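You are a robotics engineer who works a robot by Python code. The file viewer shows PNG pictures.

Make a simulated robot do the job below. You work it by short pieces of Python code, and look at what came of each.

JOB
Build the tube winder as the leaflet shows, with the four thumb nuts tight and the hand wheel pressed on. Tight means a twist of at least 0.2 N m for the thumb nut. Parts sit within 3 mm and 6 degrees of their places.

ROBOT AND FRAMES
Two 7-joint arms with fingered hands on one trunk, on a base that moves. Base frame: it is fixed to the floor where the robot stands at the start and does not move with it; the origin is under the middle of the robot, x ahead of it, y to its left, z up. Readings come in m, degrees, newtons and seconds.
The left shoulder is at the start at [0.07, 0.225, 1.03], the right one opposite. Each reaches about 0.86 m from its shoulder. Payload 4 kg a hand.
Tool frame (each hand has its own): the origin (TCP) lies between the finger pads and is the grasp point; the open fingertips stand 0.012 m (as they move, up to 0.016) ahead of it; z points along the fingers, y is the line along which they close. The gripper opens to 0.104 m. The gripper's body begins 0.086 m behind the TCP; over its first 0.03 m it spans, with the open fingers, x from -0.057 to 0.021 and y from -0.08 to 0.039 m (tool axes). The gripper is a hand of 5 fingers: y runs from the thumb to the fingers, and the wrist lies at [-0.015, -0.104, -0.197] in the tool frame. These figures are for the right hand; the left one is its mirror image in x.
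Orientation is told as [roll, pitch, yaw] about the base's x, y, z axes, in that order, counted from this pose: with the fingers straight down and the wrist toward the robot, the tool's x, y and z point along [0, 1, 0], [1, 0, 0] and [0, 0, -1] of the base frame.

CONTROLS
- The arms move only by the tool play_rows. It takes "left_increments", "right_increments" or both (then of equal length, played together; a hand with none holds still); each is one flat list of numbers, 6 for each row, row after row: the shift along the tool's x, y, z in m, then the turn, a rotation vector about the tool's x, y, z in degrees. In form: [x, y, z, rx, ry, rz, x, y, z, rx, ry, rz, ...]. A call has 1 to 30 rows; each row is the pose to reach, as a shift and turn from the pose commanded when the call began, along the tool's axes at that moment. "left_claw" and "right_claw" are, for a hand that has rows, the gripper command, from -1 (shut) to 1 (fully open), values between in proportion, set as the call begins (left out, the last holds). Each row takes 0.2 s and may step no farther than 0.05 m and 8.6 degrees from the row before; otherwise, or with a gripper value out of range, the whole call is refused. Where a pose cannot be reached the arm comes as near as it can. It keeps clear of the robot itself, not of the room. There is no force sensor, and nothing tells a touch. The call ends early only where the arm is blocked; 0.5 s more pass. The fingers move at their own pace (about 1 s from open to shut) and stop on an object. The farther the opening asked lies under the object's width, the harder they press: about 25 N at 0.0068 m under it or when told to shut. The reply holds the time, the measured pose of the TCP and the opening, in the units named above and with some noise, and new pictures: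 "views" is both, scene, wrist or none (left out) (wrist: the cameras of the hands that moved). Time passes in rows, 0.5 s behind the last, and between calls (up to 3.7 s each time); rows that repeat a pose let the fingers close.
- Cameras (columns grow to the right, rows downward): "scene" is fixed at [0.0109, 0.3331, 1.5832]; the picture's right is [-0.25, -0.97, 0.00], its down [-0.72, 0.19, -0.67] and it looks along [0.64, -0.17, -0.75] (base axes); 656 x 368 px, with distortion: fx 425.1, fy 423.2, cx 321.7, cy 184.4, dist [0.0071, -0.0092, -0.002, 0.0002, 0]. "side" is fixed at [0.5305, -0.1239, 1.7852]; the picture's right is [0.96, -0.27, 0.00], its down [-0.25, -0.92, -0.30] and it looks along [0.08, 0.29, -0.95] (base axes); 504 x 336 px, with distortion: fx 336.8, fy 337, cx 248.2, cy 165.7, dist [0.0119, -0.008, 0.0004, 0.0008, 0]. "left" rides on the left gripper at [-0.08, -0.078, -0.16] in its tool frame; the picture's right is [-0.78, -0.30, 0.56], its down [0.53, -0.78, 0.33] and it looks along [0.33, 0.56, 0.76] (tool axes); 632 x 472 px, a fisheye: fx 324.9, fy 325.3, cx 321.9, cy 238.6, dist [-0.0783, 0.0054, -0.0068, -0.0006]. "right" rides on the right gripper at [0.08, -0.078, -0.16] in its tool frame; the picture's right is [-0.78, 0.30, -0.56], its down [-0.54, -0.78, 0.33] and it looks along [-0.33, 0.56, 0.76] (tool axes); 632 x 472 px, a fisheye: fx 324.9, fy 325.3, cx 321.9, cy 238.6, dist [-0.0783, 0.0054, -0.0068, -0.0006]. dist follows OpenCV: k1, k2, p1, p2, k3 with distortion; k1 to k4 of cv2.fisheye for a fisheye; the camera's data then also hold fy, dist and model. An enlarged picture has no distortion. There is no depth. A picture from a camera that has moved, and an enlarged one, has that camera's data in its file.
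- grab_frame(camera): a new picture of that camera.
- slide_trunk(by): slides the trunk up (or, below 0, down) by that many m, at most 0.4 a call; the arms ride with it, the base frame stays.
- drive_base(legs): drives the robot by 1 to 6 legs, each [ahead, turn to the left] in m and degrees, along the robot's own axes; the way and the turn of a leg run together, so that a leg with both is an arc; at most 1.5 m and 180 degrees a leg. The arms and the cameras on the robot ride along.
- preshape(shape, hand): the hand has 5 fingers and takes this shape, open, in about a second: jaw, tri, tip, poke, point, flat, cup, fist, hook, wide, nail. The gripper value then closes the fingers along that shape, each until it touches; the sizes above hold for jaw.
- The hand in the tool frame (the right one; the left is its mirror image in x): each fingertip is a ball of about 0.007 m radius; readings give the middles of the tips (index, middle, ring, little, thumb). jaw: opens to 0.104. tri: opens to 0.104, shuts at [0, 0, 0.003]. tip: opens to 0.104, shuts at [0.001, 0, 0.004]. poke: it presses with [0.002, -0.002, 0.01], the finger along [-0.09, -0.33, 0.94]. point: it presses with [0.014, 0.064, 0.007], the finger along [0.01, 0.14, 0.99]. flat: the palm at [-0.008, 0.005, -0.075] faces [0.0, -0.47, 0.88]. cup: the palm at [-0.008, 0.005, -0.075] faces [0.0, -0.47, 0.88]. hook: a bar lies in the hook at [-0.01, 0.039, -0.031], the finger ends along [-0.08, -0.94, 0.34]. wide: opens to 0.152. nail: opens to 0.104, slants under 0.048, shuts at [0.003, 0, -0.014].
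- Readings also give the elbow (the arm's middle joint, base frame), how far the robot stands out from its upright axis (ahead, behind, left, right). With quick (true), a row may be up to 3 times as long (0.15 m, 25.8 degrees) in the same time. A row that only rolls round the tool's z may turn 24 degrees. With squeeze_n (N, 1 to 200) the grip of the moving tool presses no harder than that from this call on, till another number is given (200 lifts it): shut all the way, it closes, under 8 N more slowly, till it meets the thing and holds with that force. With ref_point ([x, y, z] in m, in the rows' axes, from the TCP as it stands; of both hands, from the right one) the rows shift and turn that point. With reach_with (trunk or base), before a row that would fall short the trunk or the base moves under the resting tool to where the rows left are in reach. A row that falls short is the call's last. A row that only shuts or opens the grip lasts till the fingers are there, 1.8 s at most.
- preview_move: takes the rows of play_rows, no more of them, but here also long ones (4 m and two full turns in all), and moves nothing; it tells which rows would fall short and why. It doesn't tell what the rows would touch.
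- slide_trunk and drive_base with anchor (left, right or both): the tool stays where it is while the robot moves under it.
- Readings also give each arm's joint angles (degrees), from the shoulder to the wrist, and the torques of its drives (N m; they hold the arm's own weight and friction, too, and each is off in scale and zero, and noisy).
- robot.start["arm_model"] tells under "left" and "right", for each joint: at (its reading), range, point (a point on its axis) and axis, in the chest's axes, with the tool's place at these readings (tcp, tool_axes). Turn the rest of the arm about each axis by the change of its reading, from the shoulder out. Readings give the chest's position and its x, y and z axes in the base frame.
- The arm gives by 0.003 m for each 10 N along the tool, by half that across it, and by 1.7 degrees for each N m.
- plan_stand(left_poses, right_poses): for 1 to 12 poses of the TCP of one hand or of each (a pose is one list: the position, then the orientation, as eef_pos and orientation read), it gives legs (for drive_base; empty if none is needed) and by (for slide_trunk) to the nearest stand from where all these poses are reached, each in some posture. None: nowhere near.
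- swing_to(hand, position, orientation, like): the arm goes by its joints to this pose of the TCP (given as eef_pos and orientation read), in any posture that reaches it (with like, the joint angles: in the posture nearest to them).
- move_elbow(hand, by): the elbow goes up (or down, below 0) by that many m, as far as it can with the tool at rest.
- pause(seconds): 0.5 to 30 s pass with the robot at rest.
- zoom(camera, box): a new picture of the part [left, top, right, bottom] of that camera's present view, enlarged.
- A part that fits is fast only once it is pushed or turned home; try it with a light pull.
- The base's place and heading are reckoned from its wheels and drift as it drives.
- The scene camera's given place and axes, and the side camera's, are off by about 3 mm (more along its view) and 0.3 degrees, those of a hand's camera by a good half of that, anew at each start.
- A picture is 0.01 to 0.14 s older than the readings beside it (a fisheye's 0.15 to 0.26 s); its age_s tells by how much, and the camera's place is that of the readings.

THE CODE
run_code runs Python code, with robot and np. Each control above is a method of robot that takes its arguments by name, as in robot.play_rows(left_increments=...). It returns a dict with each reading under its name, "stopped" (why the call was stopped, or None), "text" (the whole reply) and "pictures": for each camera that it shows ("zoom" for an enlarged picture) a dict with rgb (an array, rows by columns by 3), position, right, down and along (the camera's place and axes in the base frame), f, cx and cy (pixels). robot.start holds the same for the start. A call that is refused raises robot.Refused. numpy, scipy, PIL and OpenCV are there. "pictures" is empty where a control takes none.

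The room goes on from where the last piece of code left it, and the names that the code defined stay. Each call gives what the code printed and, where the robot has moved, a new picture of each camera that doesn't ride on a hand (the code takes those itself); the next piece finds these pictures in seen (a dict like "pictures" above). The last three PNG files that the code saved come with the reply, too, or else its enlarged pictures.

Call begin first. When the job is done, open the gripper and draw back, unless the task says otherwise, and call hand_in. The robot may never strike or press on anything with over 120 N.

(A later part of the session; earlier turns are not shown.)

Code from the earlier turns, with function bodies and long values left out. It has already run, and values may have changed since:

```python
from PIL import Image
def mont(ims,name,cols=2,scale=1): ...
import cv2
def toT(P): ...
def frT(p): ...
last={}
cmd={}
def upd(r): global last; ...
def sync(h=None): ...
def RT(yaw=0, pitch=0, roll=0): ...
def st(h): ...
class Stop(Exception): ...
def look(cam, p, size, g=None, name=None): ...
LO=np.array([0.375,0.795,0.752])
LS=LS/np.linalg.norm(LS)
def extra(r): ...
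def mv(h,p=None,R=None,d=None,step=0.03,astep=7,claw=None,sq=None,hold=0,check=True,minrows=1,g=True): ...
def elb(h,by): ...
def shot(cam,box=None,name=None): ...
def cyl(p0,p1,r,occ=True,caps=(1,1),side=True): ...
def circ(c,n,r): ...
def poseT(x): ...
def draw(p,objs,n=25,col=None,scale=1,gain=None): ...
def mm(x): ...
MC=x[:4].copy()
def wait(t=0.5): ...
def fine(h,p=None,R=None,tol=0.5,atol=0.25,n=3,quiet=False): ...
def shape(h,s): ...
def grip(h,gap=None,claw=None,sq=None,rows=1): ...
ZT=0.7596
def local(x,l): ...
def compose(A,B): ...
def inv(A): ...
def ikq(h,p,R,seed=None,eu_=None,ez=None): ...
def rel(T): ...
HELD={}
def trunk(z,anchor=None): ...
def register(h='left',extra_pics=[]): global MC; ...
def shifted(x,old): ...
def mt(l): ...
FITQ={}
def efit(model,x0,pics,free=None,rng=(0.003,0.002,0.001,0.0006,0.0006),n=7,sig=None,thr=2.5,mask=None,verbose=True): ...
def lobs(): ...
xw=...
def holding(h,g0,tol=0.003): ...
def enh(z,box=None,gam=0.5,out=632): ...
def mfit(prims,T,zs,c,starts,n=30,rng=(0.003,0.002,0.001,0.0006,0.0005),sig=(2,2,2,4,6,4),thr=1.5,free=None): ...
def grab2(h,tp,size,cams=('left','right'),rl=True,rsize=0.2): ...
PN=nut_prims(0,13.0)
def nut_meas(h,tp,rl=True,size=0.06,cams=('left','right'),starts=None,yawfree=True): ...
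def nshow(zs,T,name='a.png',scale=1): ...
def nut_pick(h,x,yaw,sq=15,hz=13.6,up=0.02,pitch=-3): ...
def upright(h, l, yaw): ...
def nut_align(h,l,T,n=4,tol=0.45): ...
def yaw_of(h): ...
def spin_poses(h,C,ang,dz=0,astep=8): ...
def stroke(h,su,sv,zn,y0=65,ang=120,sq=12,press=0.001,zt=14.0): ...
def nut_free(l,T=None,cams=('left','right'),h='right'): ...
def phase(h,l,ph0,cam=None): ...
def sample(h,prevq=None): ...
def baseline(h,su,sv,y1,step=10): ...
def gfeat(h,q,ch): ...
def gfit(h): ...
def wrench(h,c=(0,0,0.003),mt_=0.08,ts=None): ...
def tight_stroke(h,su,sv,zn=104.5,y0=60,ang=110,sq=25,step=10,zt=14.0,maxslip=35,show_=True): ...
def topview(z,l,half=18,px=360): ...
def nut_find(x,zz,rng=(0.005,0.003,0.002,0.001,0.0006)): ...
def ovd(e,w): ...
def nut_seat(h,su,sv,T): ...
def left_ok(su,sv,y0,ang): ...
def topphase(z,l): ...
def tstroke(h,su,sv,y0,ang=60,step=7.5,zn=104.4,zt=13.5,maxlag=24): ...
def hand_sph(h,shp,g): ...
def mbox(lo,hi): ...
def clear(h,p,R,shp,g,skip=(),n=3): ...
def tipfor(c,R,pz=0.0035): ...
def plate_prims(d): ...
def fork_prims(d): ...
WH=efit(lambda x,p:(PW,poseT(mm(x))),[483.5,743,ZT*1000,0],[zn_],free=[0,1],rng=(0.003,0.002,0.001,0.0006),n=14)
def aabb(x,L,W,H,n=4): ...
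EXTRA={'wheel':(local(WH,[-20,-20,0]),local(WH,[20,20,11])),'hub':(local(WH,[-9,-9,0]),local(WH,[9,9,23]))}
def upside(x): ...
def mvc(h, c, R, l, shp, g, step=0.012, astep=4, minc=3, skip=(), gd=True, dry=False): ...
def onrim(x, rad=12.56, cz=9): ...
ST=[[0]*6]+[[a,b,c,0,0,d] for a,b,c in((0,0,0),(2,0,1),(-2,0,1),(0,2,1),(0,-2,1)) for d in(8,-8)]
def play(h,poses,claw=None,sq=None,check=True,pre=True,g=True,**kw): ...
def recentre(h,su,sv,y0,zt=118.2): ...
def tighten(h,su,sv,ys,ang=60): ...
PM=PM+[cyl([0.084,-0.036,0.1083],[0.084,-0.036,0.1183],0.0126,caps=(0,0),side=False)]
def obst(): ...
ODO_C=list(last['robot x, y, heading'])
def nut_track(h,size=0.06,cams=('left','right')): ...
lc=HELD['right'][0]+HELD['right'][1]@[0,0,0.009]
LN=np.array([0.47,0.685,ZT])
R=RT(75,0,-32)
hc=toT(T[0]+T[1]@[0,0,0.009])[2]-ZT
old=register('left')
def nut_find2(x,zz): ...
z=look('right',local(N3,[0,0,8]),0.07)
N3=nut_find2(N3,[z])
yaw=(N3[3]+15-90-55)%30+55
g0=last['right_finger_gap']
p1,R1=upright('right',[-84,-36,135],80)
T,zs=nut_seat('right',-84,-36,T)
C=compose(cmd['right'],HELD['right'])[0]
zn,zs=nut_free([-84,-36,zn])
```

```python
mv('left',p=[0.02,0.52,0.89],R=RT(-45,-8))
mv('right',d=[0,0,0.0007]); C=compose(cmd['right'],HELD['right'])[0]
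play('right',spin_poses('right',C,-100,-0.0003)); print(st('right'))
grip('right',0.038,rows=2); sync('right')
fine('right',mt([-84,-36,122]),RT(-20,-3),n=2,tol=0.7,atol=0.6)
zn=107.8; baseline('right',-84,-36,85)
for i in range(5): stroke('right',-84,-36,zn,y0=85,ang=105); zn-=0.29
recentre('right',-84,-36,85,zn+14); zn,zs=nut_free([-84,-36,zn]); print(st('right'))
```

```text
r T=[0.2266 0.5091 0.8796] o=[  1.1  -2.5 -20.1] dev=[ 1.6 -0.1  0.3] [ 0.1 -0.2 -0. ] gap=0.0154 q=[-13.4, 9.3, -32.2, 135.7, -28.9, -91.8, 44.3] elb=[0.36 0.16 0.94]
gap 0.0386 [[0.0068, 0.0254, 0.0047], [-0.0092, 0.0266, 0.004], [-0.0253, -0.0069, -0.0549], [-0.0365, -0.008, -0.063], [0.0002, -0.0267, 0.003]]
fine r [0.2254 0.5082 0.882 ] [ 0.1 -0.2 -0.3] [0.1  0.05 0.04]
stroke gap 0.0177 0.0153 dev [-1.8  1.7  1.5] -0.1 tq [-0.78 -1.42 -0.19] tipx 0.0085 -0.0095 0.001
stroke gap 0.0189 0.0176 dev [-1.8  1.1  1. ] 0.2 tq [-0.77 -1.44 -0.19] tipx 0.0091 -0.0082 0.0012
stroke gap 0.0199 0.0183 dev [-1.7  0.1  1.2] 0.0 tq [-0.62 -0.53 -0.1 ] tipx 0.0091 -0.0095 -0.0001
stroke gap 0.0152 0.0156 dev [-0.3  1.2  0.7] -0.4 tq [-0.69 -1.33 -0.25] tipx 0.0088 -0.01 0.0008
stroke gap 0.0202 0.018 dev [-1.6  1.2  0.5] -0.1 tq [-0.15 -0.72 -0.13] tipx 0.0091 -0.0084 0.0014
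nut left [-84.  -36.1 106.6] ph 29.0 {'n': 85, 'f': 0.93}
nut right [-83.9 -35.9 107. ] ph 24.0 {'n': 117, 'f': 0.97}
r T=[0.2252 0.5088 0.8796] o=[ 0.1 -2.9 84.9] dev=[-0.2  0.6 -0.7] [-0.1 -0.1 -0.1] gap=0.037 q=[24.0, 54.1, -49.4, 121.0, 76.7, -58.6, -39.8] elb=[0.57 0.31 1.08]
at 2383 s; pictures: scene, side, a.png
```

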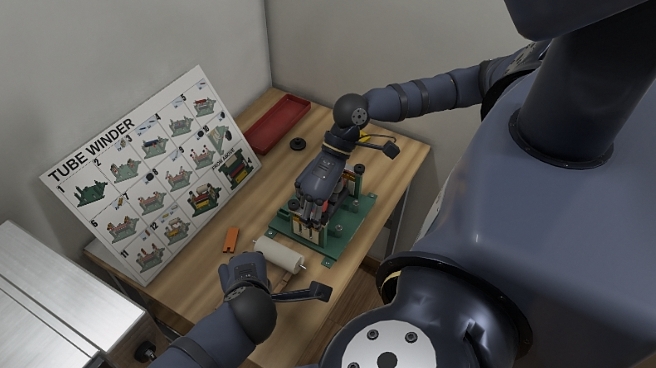

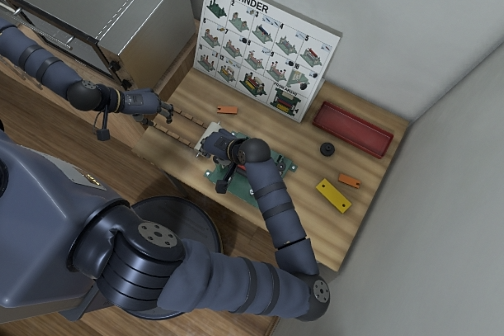

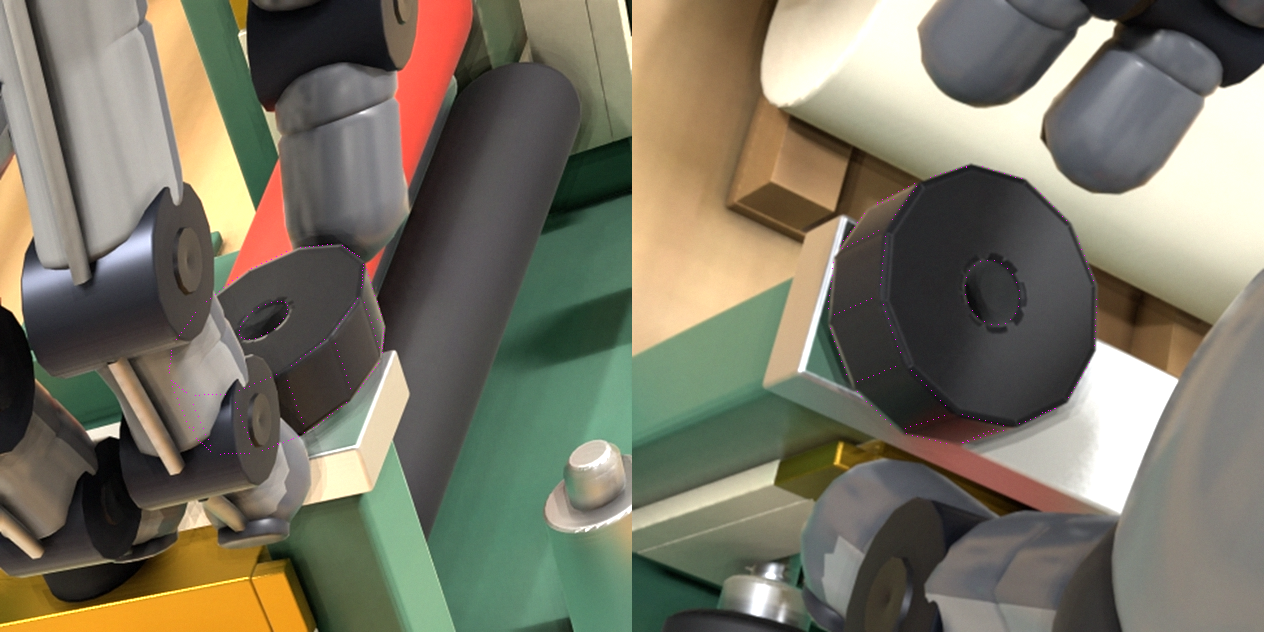

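```python
gfit('right'); zn=106.6; elb('right',-0.03)
for i in range(7): stroke('right',-84,-36,zn,y0=85,ang=105,zt=14.3,press=0.0003); zn-=0.29
sync('right'); recentre('right',-84,-36,60); zn,zs=nut_free([-84,-36,zn]); elb('right',-0.03)
print(tighten('right',-84,-36,[60,55,60,50,60,53,57])); print(st('right'))
```

```text
rms [0.33  0.367 0.162 0.198 0.06  0.067 0.034]
elbow [0.562 0.295 1.05 ] [] None
stroke gap 0.0182 0.0185 dev [-0.8  1.  -0.4] 0.1 tq [-0.24  1.32  0.26] tipx 0.0093 -0.0097 -0.0022
stroke gap 0.0201 0.0167 dev [0.2 1.8 1.8] -0.1 tq [-0.25  0.7   0.16] tipx 0.0085 -0.0104 0.0001
stroke gap 0.0172 0.0157 dev [-0.1  2.3  0.6] -0.2 tq [ 0.11 -0.41  0.01] tipx 0.009 -0.0082 0.0001
stroke gap 0.017 0.0174 dev [1.5 1.5 0.5] -0.1 tq [0.23 0.63 0.19] tipx 0.0088 -0.0088 -0.0007
stroke gap 0.0161 0.0139 dev [0.7 2.4 0.8] -0.2 tq [0.15 0.06 0.11] tipx 0.0086 -0.0094 -0.0017
elbow [0.564 0.275 1.052] [] None
stroke gap 0.0187 0.0176 dev [-1.2  2.2  0.8] -0.1 tq [ 0.24 -0.06  0.05] tipx 0.0085 -0.0092 -0.0005
stroke gap 0.0158 0.0153 dev [-1.1  2.2  0.5] -0.1 tq [-0.41 -0.41 -0.07] tipx 0.0089 -0.0085 -0.0006
nut left [-84.  -36.  104.4] ph 25.3 {'n': 110, 'f': 0.94}
nut right [-83.8 -36.  105.5] ph 2.8 {'n': 119, 'f': 0.97}
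elbow [0.543 0.242 1.027] [] None
twist [0.01, 0.05, 0.14, 0.04, 0.14, 0.14, 0.04, 0.12] nut [6, 13, 18, 24, 34, 41, 46, 53] net 54.5 idle 0.04
twist [0.14, 0.18, 0.19, 0.17, 0.21, 0.23, 0.2, 0.13] nut [7, 15, 22, 29, 34, 37, 41, 48] net 49.9 idle 0.04
twist [0.2, 0.22, 0.22, 0.16, 0.22, 0.21, 0.28] nut [1, 2, 5, 15, 19, 22, 26] net 24.9 idle 0.03
twist [0.16, 0.08, 0.23, 0.3, 0.3, 0.37, 0.32] nut [2, 1, 7, 15, 22, 29, 28] net 27.8 idle 0.01
twist [0.07, 0.28, 0.23, 0.37] nut [0, 3, 4, 1] net 0.3 idle 0.05
twist [0.13, 0.26, 0.29, 0.25] nut [2, 2, 1, 2] net 0.2 idle 0.0
True
r T=[0.2263 0.5092 0.8793] o=[ 0.2 -3.  23.1] dev=[0.9 1.  1.1] [-0.1  0.2  0.1] gap=0.0393 q=[-8.4, 34.4, -29.1, 137.8, 11.5, -72.3, 22.1] elb=[0.49 0.19 0.98]
at 2543 s; pictures: scene, side, a.png
```

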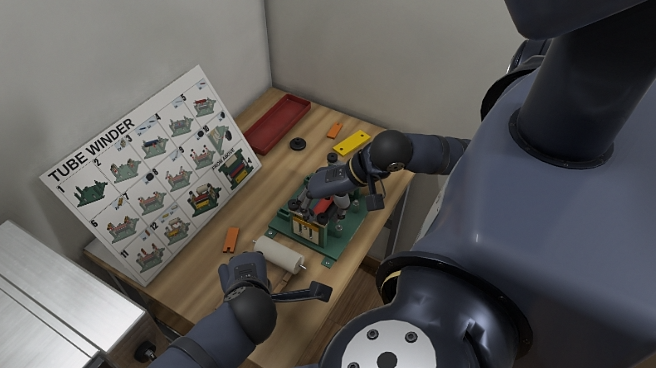

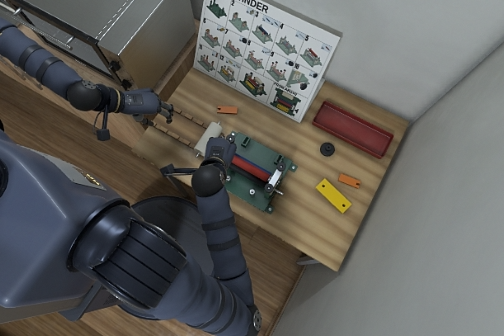

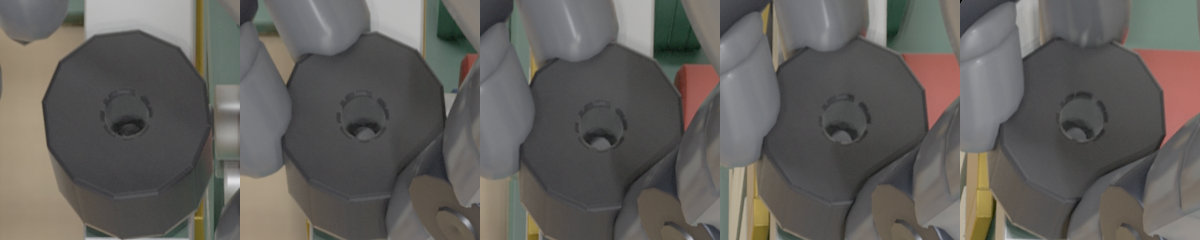

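```python
PM=PM+[cyl([-0.084,-0.036,0.1083],[-0.084,-0.036,0.1183],0.0126,caps=(0,0),side=False)]
def hop(h,su,sv,y0):
    sync(h); mv(h,d=[0,0,0.035],step=0.01); mv(h,p=mt([su,sv,153]),R=RT(y0,-3)); fine(h,mt([su,sv,138]),RT(y0,-3),n=2,tol=0.8,atol=0.6,quiet=True); mv(h,p=mt([su,sv,118.5]),step=0.006)
hop('right',-84,36,55); print('left rear',tighten('right',-84,36,[55,47,60,52,56]))
hop('right',84,36,40); print('right rear',tighten('right',84,36,[40,32,45,37,41]))
sync('right'); mv('right',d=[0,0,0.045],step=0.01); print(st('right'))
```

```text
twist [0.16, 0.24, 0.33, 0.29] nut [1, 1, 1, 4] net 5.3 idle -0.03
twist [0.15, 0.13, 0.15, 0.34] nut [2, 1, 4, 2] net 0.0 idle 0.03
left rear True
elbow [0.555 0.216 1.034] [] None
twist [0.15, 0.24, 0.32, 0.37] nut [1, 2, 1, 2] net 0.9 idle 0.01
twist [0.2, 0.24, 0.35, 0.39] nut [1, 1, 1, 4] net 0.8 idle 0.02
right rear True
r T=[0.3934 0.5797 0.9226] o=[ 0.1 -3.1  1.9] dev=[ 0.1 -1.2 -0. ] [0. 0. 0.] gap=0.037 q=[-8.4, 35.6, 2.7, 131.1, 27.6, -77.9, 18.3] elb=[0.5  0.2  0.99]
at 2591 s; pictures: scene, side, a.png
```

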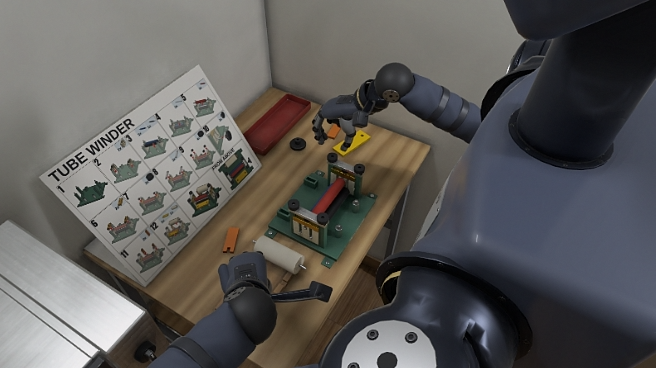

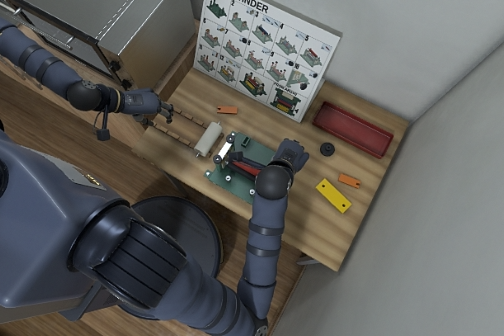

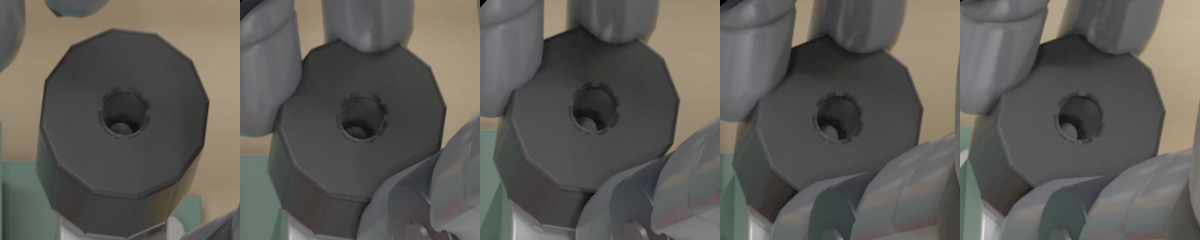

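```python
mv('right',p=[0.42,0.70,0.90],R=RT(50,0,-15)); wait(); g=shot('right')
zA=look('right',[0.315,0.805,0.80],0.11,g); zW=look('right',local(WH,[0,0,12]),0.06,g); zS=look('right',mt([112,-13.5,42]),0.07,g); zB=look('right',[0.325,0.845,0.875],0.1,g)
mont([enh(z,gam=0.6) for z in(zA,zW,zS,zB) if z is not None],'a.png'); print([z is None for z in(zA,zW,zS,zB)],LO,LS)
```

```text
[False, False, False, False] [0.375 0.795 0.752] [0.     0.4728 0.8812]
at 2597 s; pictures: scene, side, a.png
```

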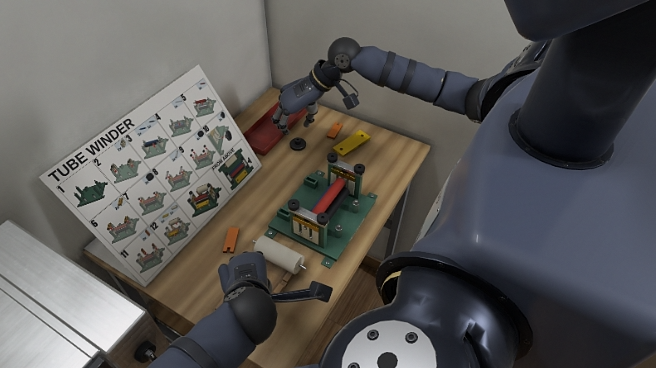

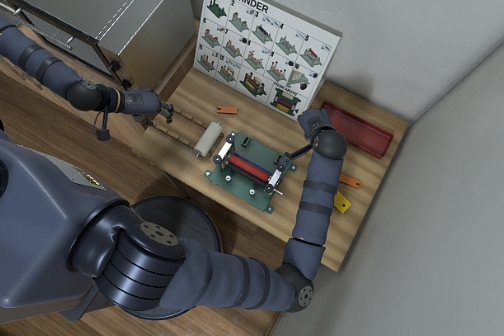

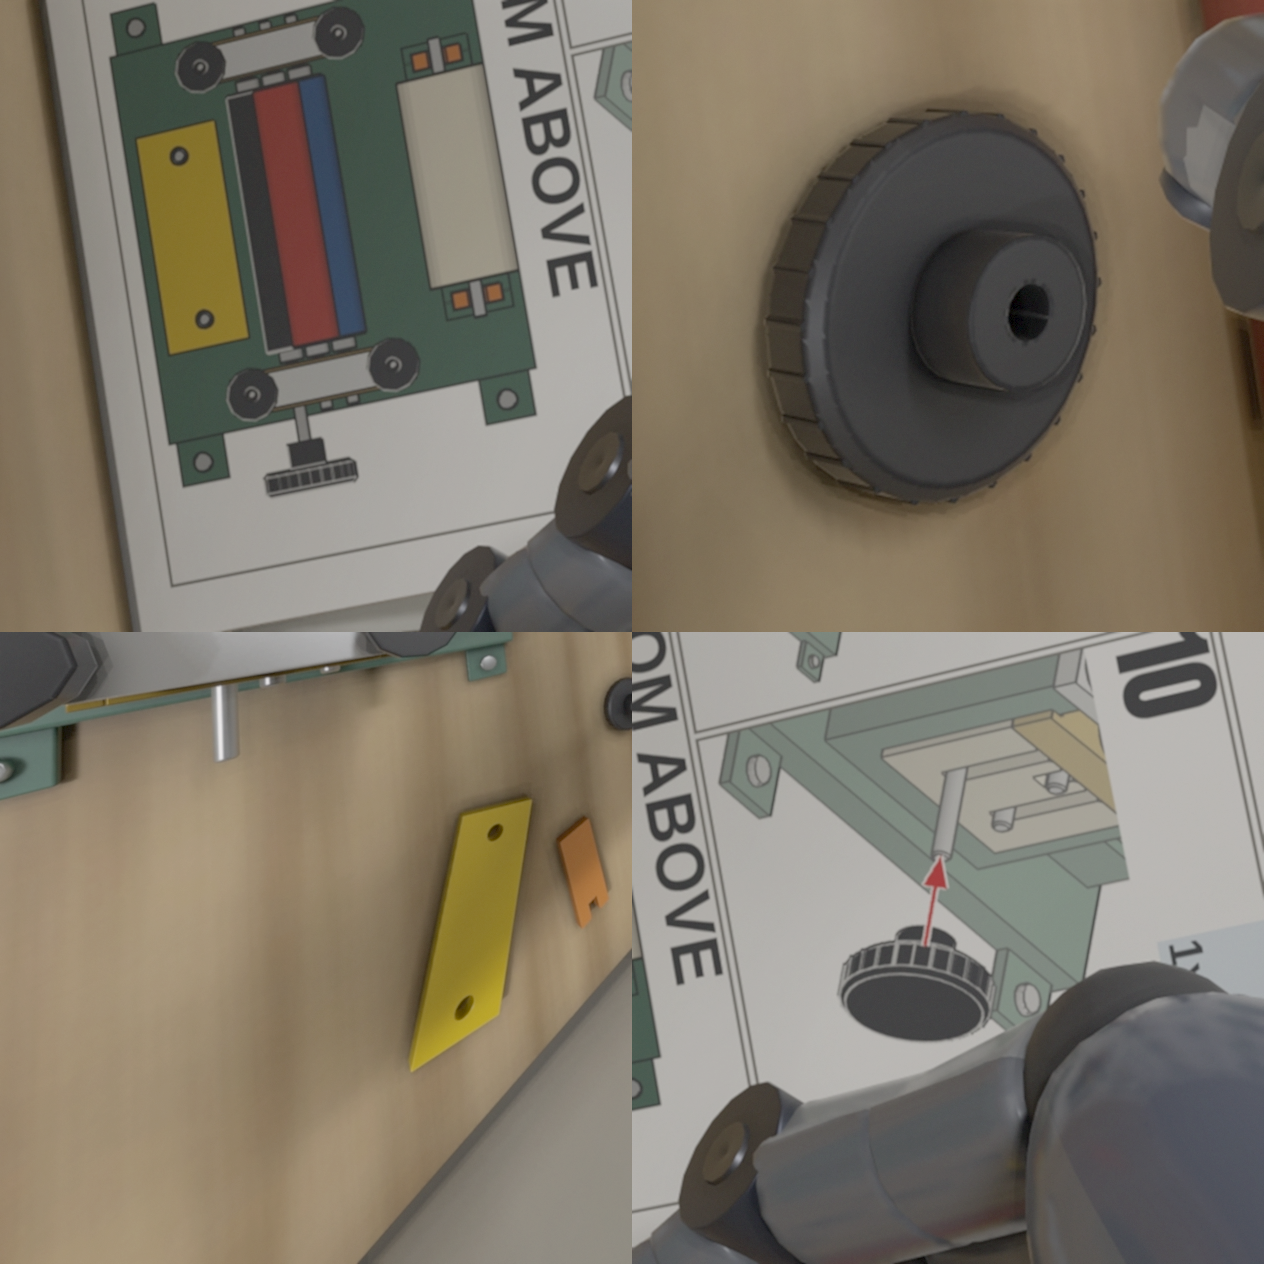

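```python
Hm,_=cv2.findHomography(np.float32([(200,67),(339,32),(252,394),(393,364),(179,156),(205,319)]),np.float32([(-84,-36),(-84,36),(84,-36),(84,36),(-42,-54),(42,-54)]))
def lf(*q): return np.round(cv2.perspectiveTransform(np.float32([q]),Hm)[0],1)
print(lf((200,67),(339,32),(252,394),(393,364),(179,156),(205,319)))
print('hub face, disc in, disc out',lf((305,440),(309,467),(313,488)),'forks',lf((437,57),(478,296)),'roll',lf((440,74),(474,280),(434,39),(481,316)))
S_=4; M=np.array([[S_,0,150*S_],[0,-S_,125*S_],[0,0,1]])@Hm
Image.fromarray(cv2.warpPerspective(enh(zA,gam=0.6),M,(300*S_,220*S_),flags=cv2.INTER_CUBIC)).save('a.png')
```

```text
[[-83.9 -36.1]
 [-84.   36.1]
 [ 84.1 -36.1]
 [ 84.   36. ]
 [-42.1 -54. ]
 [ 42.  -53.8]]
hub face, disc in, disc out [[112.  -13.3]
 [125.6 -13.5]
 [136.3 -13.1]] forks [[-59.9  81.6]
 [ 60.   82.3]] roll [[-51.4  81.7]
 [ 51.8  81.6]
 [-69.   81.6]
 [ 69.9  82.1]]
at 2597 s; pictures: a.png
```

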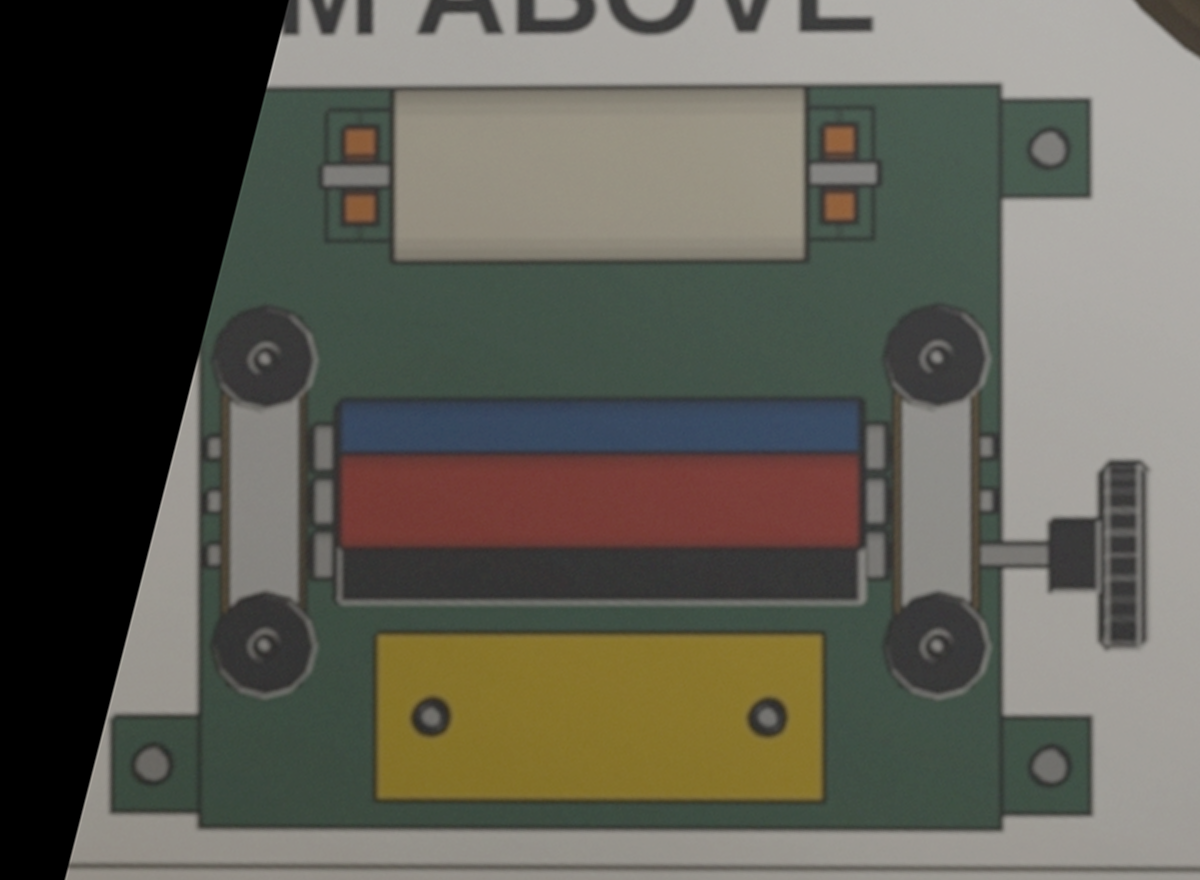

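```python
mv('left',p=[0.13,0.52,0.92],R=RT(-45,-10)); wait(); zl=look('left',local(WH,[0,0,12]),0.07)
def wheel_prims(d):
    r,h,rh,H,rb=np.array(d)/1000
    return [cyl([0,0,0.0012],[0,0,h-0.0012],r,caps=(0,0)),circ([0,0,0.0012],[0,0,1],r),circ([0,0,h-0.0012],[0,0,1],r),cyl([0,0,0],[0,0,h],r-0.002,caps=(1,1),side=False),cyl([0,0,h],[0,0,H],rh),circ([0,0,H],[0,0,1],rb)]
x=efit(lambda x,p:(wheel_prims(x[4:]),poseT(mm(x[:4]))),np.r_[WH[:4],22.3,11.5,8.7,23.5,3.2],[zW,zl],free=[0,1,4,5,6,7,8],rng=(0.002,0.001,0.0006,0.0005),n=20,thr=1.0)
mont([draw(z,[(wheel_prims(x[4:]),poseT(mm(x[:4])))],n=40,gain=2.5) for z in(zW,zl)],'a.png')
WH=x[:4].copy(); WD=x[4:].copy(); PW=wheel_prims(WD)
EXTRA={k:v for k,v in EXTRA.items() if k not in('wheel','hub')}
LW=np.array([0.487,0.70,ZT])
for nm,c,R,g in(('A',local(WH,[0,0,20]),RT(-10,0,32),28),('A',local(WH,[0,0,20]),RT(-25,0,32),28),('B',LW+[0,0,0.0225],RT(75,0,-58),28),('C',LW+[0,0.014,0.0225],RT(75,0,5),56),('D',mt([130,-13.5,42.4]),RT(0,0,5),46),('D',mt([130,-13.5,42.4]),RT(0,0,12),46)):
    p=tipfor(c,R); print(nm,clear('right',p,R,'tip',g),np.round(toT(frT(p)+R@[-.015,-.104,-.197]),3)); ikq('right',p,R,eu_=0.52)
```

```text
fit [486.18 743.94 759.6    0.17  23.33  11.28   9.12  23.58   3.2 ] n 588 inl 0.84
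A [(2, 'tray', (0, 33, -11)), (21, 'table', (-43, 35, -38)), (47, 'fork10', (-42, 9, -37))] [0.585 0.621 0.942]
ik [ 22.  39. -16.  58.  82. -43. -10.] err 0.0 elbow [0.52 0.33 1.03]
A [(6, 'tray', (0, 33, -11)), (21, 'table', (-43, 35, -38)), (35, 'fork10', (-42, 9, -37))] [0.55  0.599 0.942]
ik [ 15.  39. -15.  69.  59. -34.  22.] err 0.0 elbow [0.52 0.3  1.01]
B [(15, 'table', (80, -78, -160)), (23, 'plate0', (0, -37, -31)), (33, 'plate1', (0, -37, -31))] [0.546 0.517 0.901]
ik [ -2.  40.  -9.  79. -71.  28.  32.] err 0.0 elbow [0.52 0.22 1.01]
C [(26, 'tray', (-43, 35, -38)), (27, 'table', (0, 47, -11)), (32, 'fork10', (0, -41, -6))] [0.596 0.718 0.981]
ik [  58.   34.  -71.   19.  119.  -76. -105.] err 0.0 elbow [0.49 0.46 1.11]
D [(18, 'shaft', (-10, 9, -22)), (25, 'nut84,-36', (0, -50, -85)), (25, 'nut84,36', (2, 39, -58))] [0.472 0.427 1.001]
ik [-26.  39.   6. 117.  34. -52.  14.] err 0.0 elbow [0.52 0.12 1.02]
D [(19, 'shaft', (-10, 9, -22)), (27, 'sideR', (0, 30, 3)), (32, 'mplate', (0, 30, 3))] [0.496 0.427 0.995]
ik [-26.  39.   9. 114.  46. -50.   8.] err 0.0 elbow [0.52 0.12 1.02]
at 2598 s; pictures: scene, side, a.png
```

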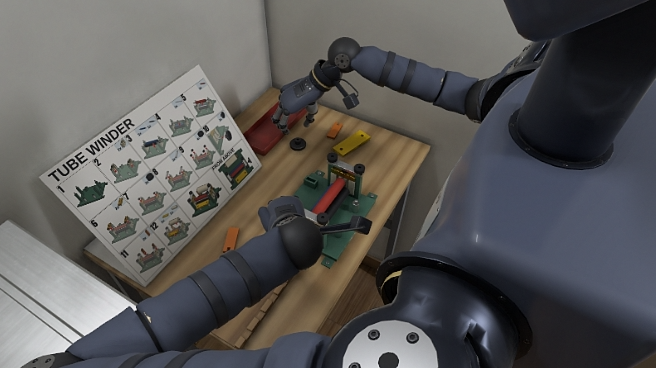

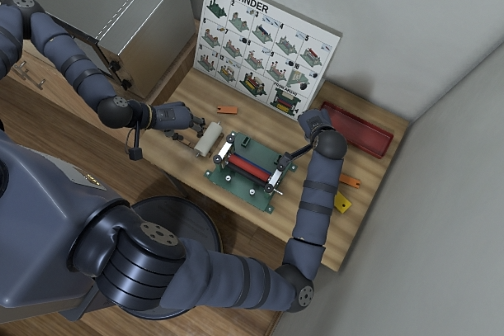

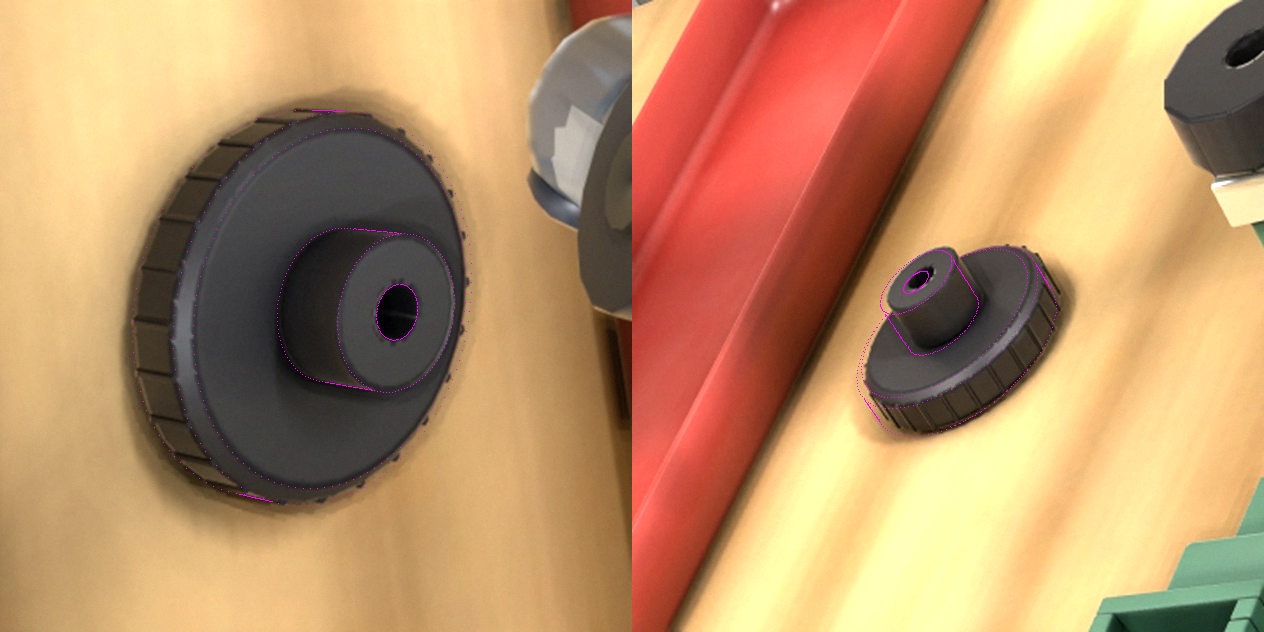

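```python
WD=np.array([22.8,11.3,9,23.5,3.2]); PW=wheel_prims(WD)
trunk(1.23,'both'); sync(); shape('right','tip'); grip('right',0.028)
R=RT(-35,0,32); lp=np.array([0.0,-0.0005,0.0035])
mv('right',p=[0.47,0.72,0.88],R=RT(-20,0,0)); mvc('right',local(WH,[0,0,50]),R,lp,'tip',28,step=0.015); wait()
z=look('right',local(WH,[0,0,15]),0.07); WH=efit(lambda x,p:(PW,poseT(mm(x))),WH,[z],free=[0,1],rng=(0.003,0.002,0.001,0.0006),n=20,thr=1.0)
p=local(WH,[0,0,20.0])-toT(R@lp); fine('right',p+[0,0,0.014],R,n=3,tol=0.6,atol=0.5)
mv('right',p=p,step=0.003); wait(); a=shot('right'); print('down',np.round((toT(a['tool'][0])-p)*1000,1),np.round(wrench('right')[0],1))
grip('right',claw=-1,sq=18,rows=3); mv('right',d=[0,0,0.012],step=0.003); HELD['right']=compose(inv(a['tool']),poseT(mm(WH)))
def wheel_track(h='right',rl=False,size=0.08,cams=('left','right'),starts=None):
    P,Rr=compose(cmd[h],HELD[h]); zs,tool=grab2(h,toT(P+Rr@[0,0,0.011]),size,rl=rl,cams=cams)
    res=mfit(PW,compose(tool,HELD[h]),zs,(0,0,12),starts or [[0]*6,[0,0,0,5,0,0],[0,0,0,-5,0,0],[0,0,0,0,5,0],[0,0,0,0,-5,0]],n=16,rng=(0.002,0.001,0.0006,0.0005),sig=(1.5,1.5,1.5,5,5,.01),thr=1.0)
    T=res[0][2]; HELD[h]=compose(inv(tool),T); hub=T[0]+T[1]@[0,0,0.0235]
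    print('disc',np.round(toT(T[0]+T[1]@[0,0,0.0056])*1000,1),'hub face (mach)',np.round(rel((hub,T[1]))[:3],1),'axis',np.round(toT(T[1][:,2]),3),'in tool',np.round((HELD[h][0]+HELD[h][1]@[0,0,0.0056])*1000,1),FITQ,last[h+'_finger_gap']); return T,zs
def wshow(zs,T): mont([draw(z,[(PW,T)],n=40,gain=2) for z in zs],'a.png')
T,zs=wheel_track(); wshow(zs,T); print(last['right_fingertips'])
```

```text
trunk 1.2304 [] None
tip 0.0973 [[0.0001, 0.0572, 0.0034], [-0.0085, -0.0037, -0.0438], [-0.0256, -0.0066, -0.0552], [-0.0357, -0.0078, -0.062], [0.0002, -0.059, 0.0025]] []
gap 0.0249 [[-0.0005, 0.0185, 0.0036], [-0.0096, -0.0039, -0.0475], [-0.0249, -0.0075, -0.0561], [-0.0373, -0.008, -0.0615], [0.0002, -0.0213, 0.0029]]
fit [486.27 742.57 759.6    0.17] n 281 inl 0.79
fine r [0.4881 0.7419 0.7966] [-0.4 -0.2 -0.9] [-0.12 -0.02 -0.22]
down [-0.5  0.4  0.5] [-2.6  0.3 -1.8  0.   0.1 -0.5]
gap 0.0132 [[0.0008, 0.0211, 0.0031], [-0.0096, -0.0039, -0.0475], [-0.0249, -0.0075, -0.0561], [-0.0373, -0.008, -0.0615], [0.0021, -0.0104, 0.0042]]
disc [488.2 744.6 775.5] hub face (mach) [178.5 198.8  33.3] axis [-0.047 -0.053  0.997] in tool [-8.8  2.  16.7] {'n': 235, 'f': 0.81} 0.0165
[[0.0003, 0.0197, 0.0026], [-0.01, -0.0024, -0.0586], [-0.0246, -0.0047, -0.0648], [-0.0367, -0.0057, -0.0708], [0.0002, -0.009, 0.0033]]
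at 2619 s; pictures: scene, side, a.png
```

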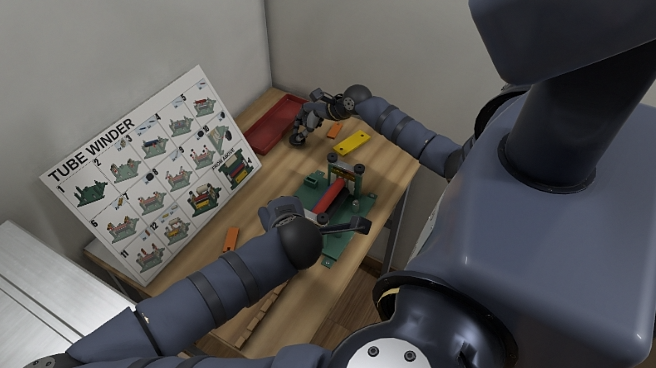

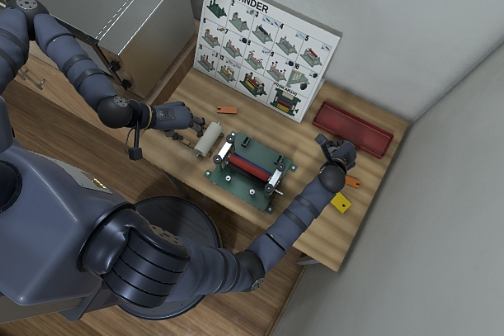

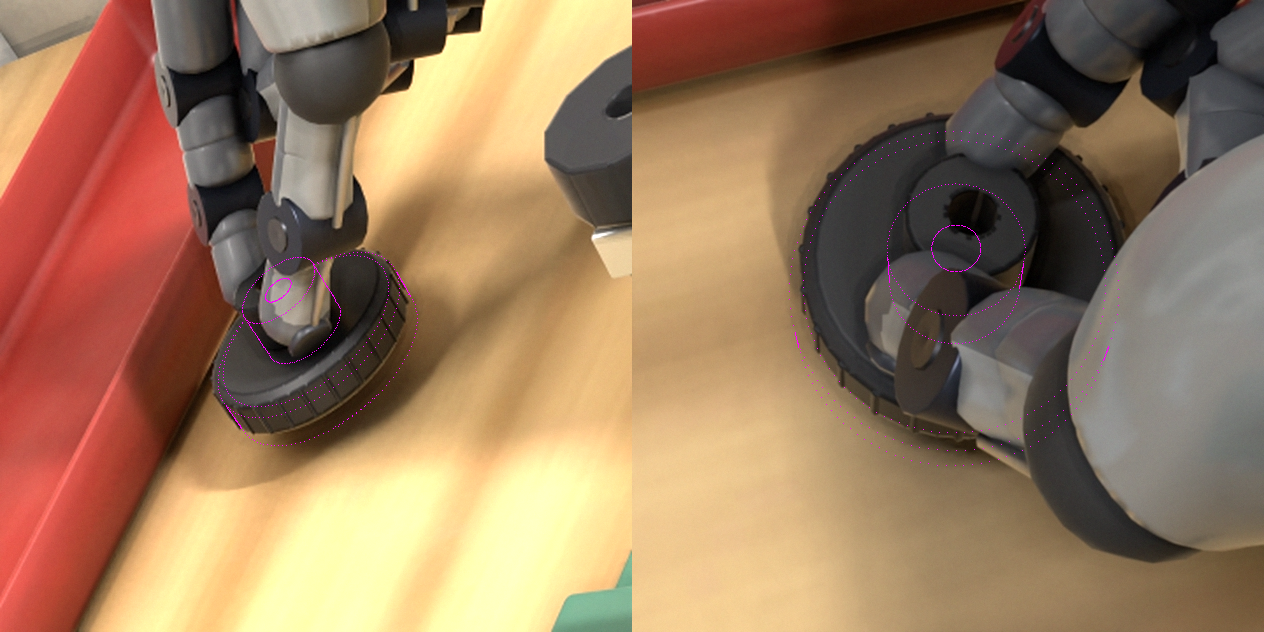

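```python
print(EXTRA); print(st('right')); print(st('left')); print(HELD['right'])
```

```text
{'plate0': (array([0.5102, 0.6022, 0.7596]), array([0.5488, 0.6504, 0.7676])), 'plate1': (array([0.537 , 0.5943, 0.7596]), array([0.5757, 0.6425, 0.7676])), 'plate2': (array([0.5639, 0.5865, 0.7596]), array([0.6026, 0.6346, 0.7676])), 'plate3': (array([0.5908, 0.5786, 0.7596]), array([0.6295, 0.6268, 0.7676])), 'fork10': (array([0.5589, 0.666 , 0.7596]), array([0.594 , 0.6938, 0.7676])), 'fork11': (array([0.5911, 0.67  , 0.7596]), array([0.6263, 0.6978, 0.7676]))}
r T=[0.4888 0.7426 0.7952] o=[ 31.9   0.1 -35.3] dev=[0.7 0.7 0.6] [-0.1 -0.  -0.3] gap=0.0165 q=[9.8, 23.5, 8.9, 82.8, 33.2, -50.6, 29.9] elb=[0.45 0.29 0.94]
l T=[0.1324 0.521  0.92  ] o=[ -0.4 -10.  -44.8] dev=[-0.1  2.3  0.1] [0. 0. 0.] gap=0.0371 q=[71.7, 29.1, -104.0, 133.3, 17.5, -67.6, 75.4] elb=[-0.27  0.52  1.13]
(array([-0.0118,  0.0024,  0.0214]), array([[-0.6661,  0.521 ,  0.5338],
       [ 0.5783,  0.8127, -0.0715],
       [-0.4711,  0.2611, -0.8426]]))
at 2619 s; pictures: none, as the robot has not moved
```

```python
wait(); a=shot('right'); b=shot('left'); c=shot('scene'); d=shot('side')
mont([a,b,c,d],'a.png')
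z=look('right',toT(cmd['right'][0]),0.11); z2=look('left',toT(cmd['right'][0]),0.11); z3=look('side',toT(cmd['right'][0]),0.15); z4=look('scene',toT(cmd['right'][0]),0.15)
mont([enh(x) for x in (z,z2,z3,z4) if x is not None],'b.png')
print(last['right_finger_gap'],last['right_fingertips'])
```

```text
0.0165 [[0.0003, 0.0197, 0.0026], [-0.01, -0.0024, -0.0586], [-0.0244, -0.0037, -0.0647], [-0.0367, -0.0057, -0.0708], [0.0002, -0.009, 0.0033]]
at 2620 s; pictures: scene, side, a.png, b.png
```

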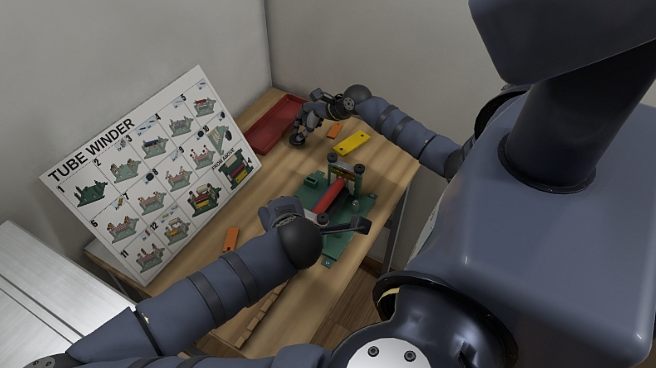

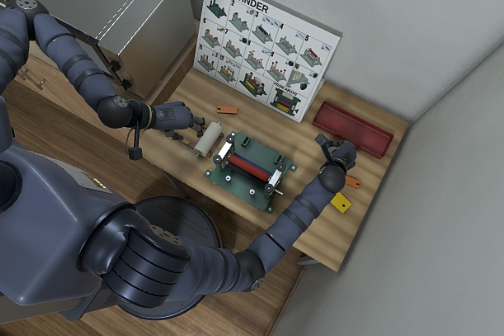

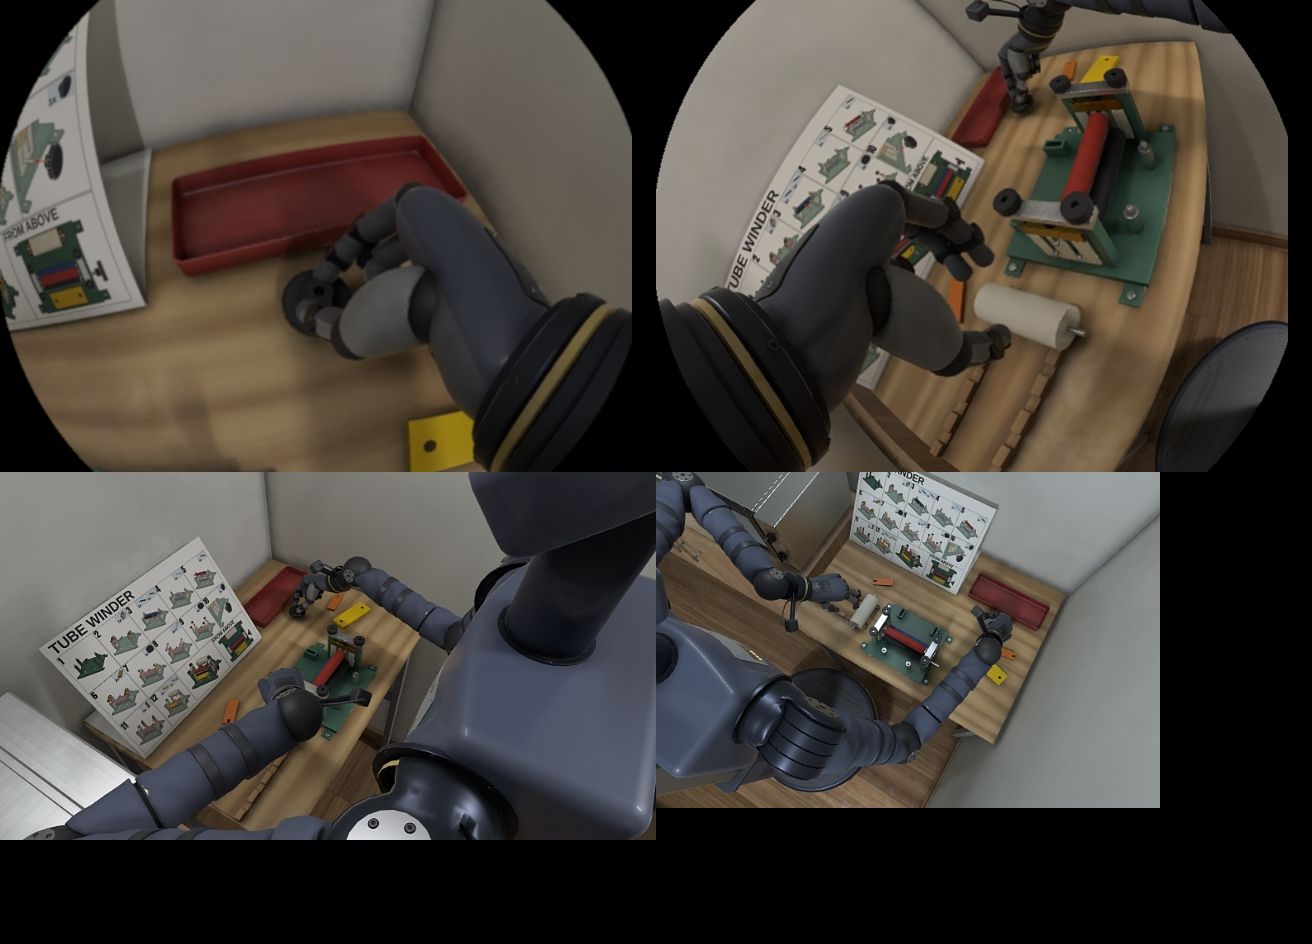

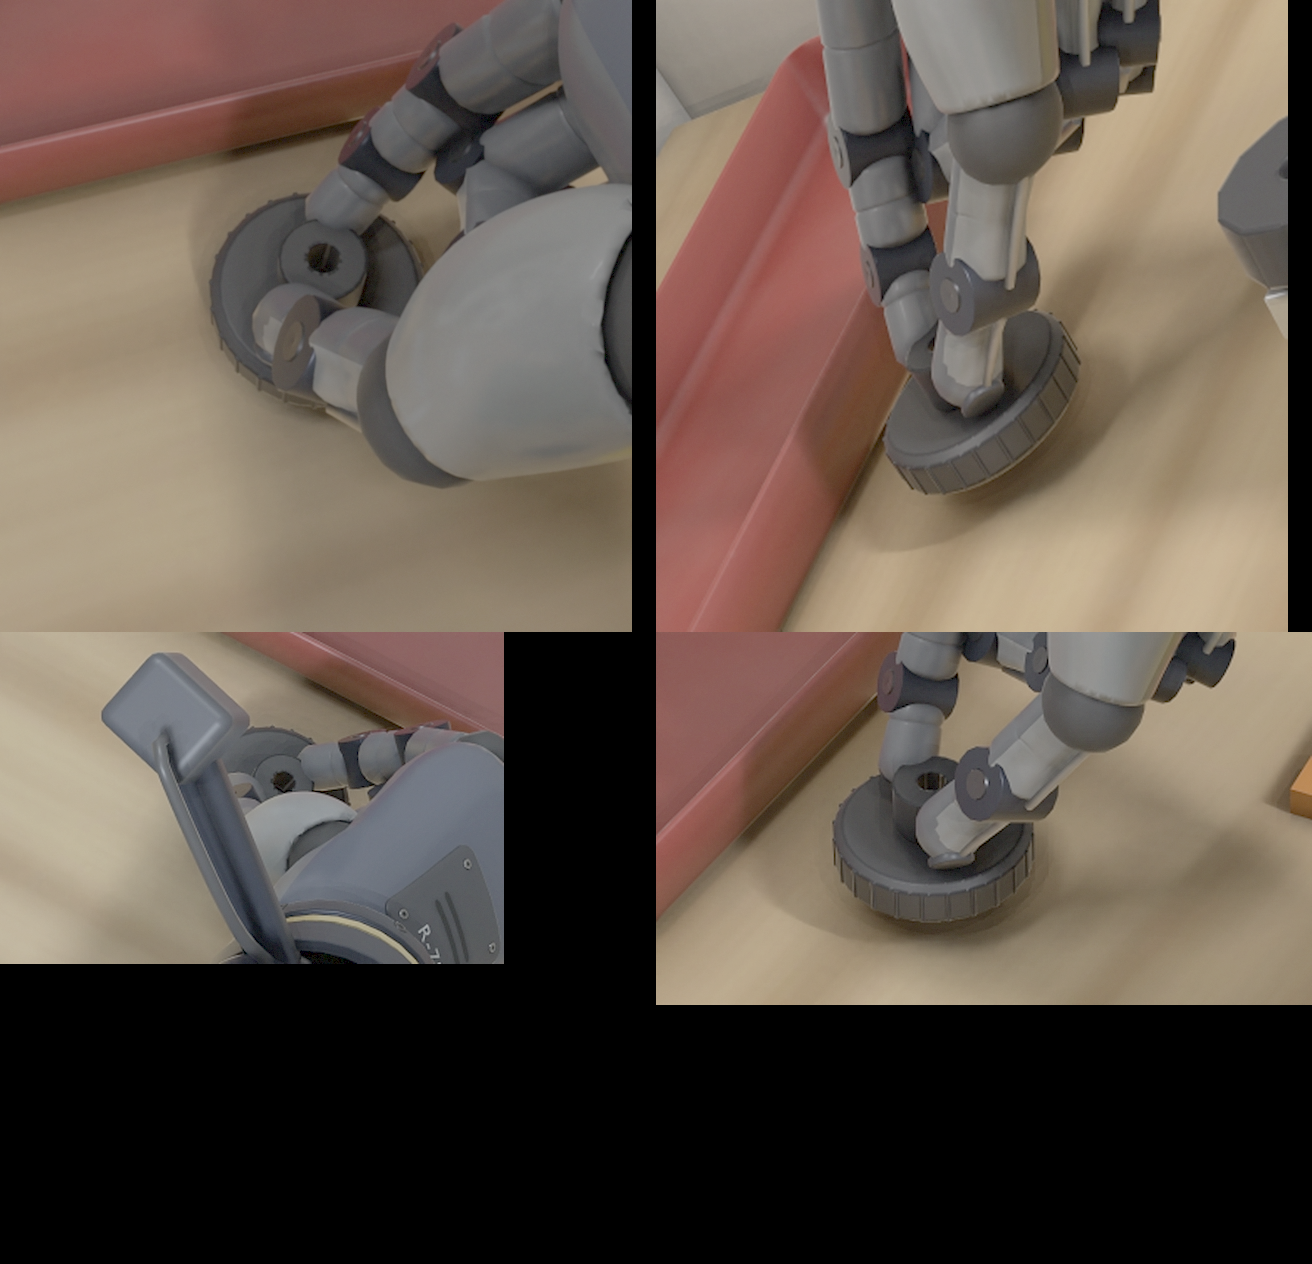

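```python
H=HELD['right']; ax=H[1][:,2]; c=np.array([0.0002,0.0053,0.003]); v=c-H[0]; off=v-ax*(v@ax); print(off*1000,(v@ax)*1000)
HELD['right']=(H[0]+off,H[1])
T,zs=wheel_track(starts=[[0]*6,[0,0,0,5,0,0],[0,0,0,-5,0,0],[0,0,0,0,5,0],[0,0,0,0,-5,0],[0,0,1.5,0,0,0],[0,0,-1.5,0,0,0]])
zs+= [look('scene',toT(T[0]),0.1)]
mont([draw(z,[(PW,T)],n=40,gain=2) for z in zs],'a.png')
```

```text
[ 0.4002  4.5015 -0.1284] 21.741183440618677
disc [490.5 748.1 775.5] hub face (mach) [182.1 203.1  33.4] axis [ 0.03 -0.01  1.  ] in tool [-8.7  6.1 16.7] {'n': 351, 'f': 0.83} 0.0165
at 2620 s; pictures: scene, side, a.png
```

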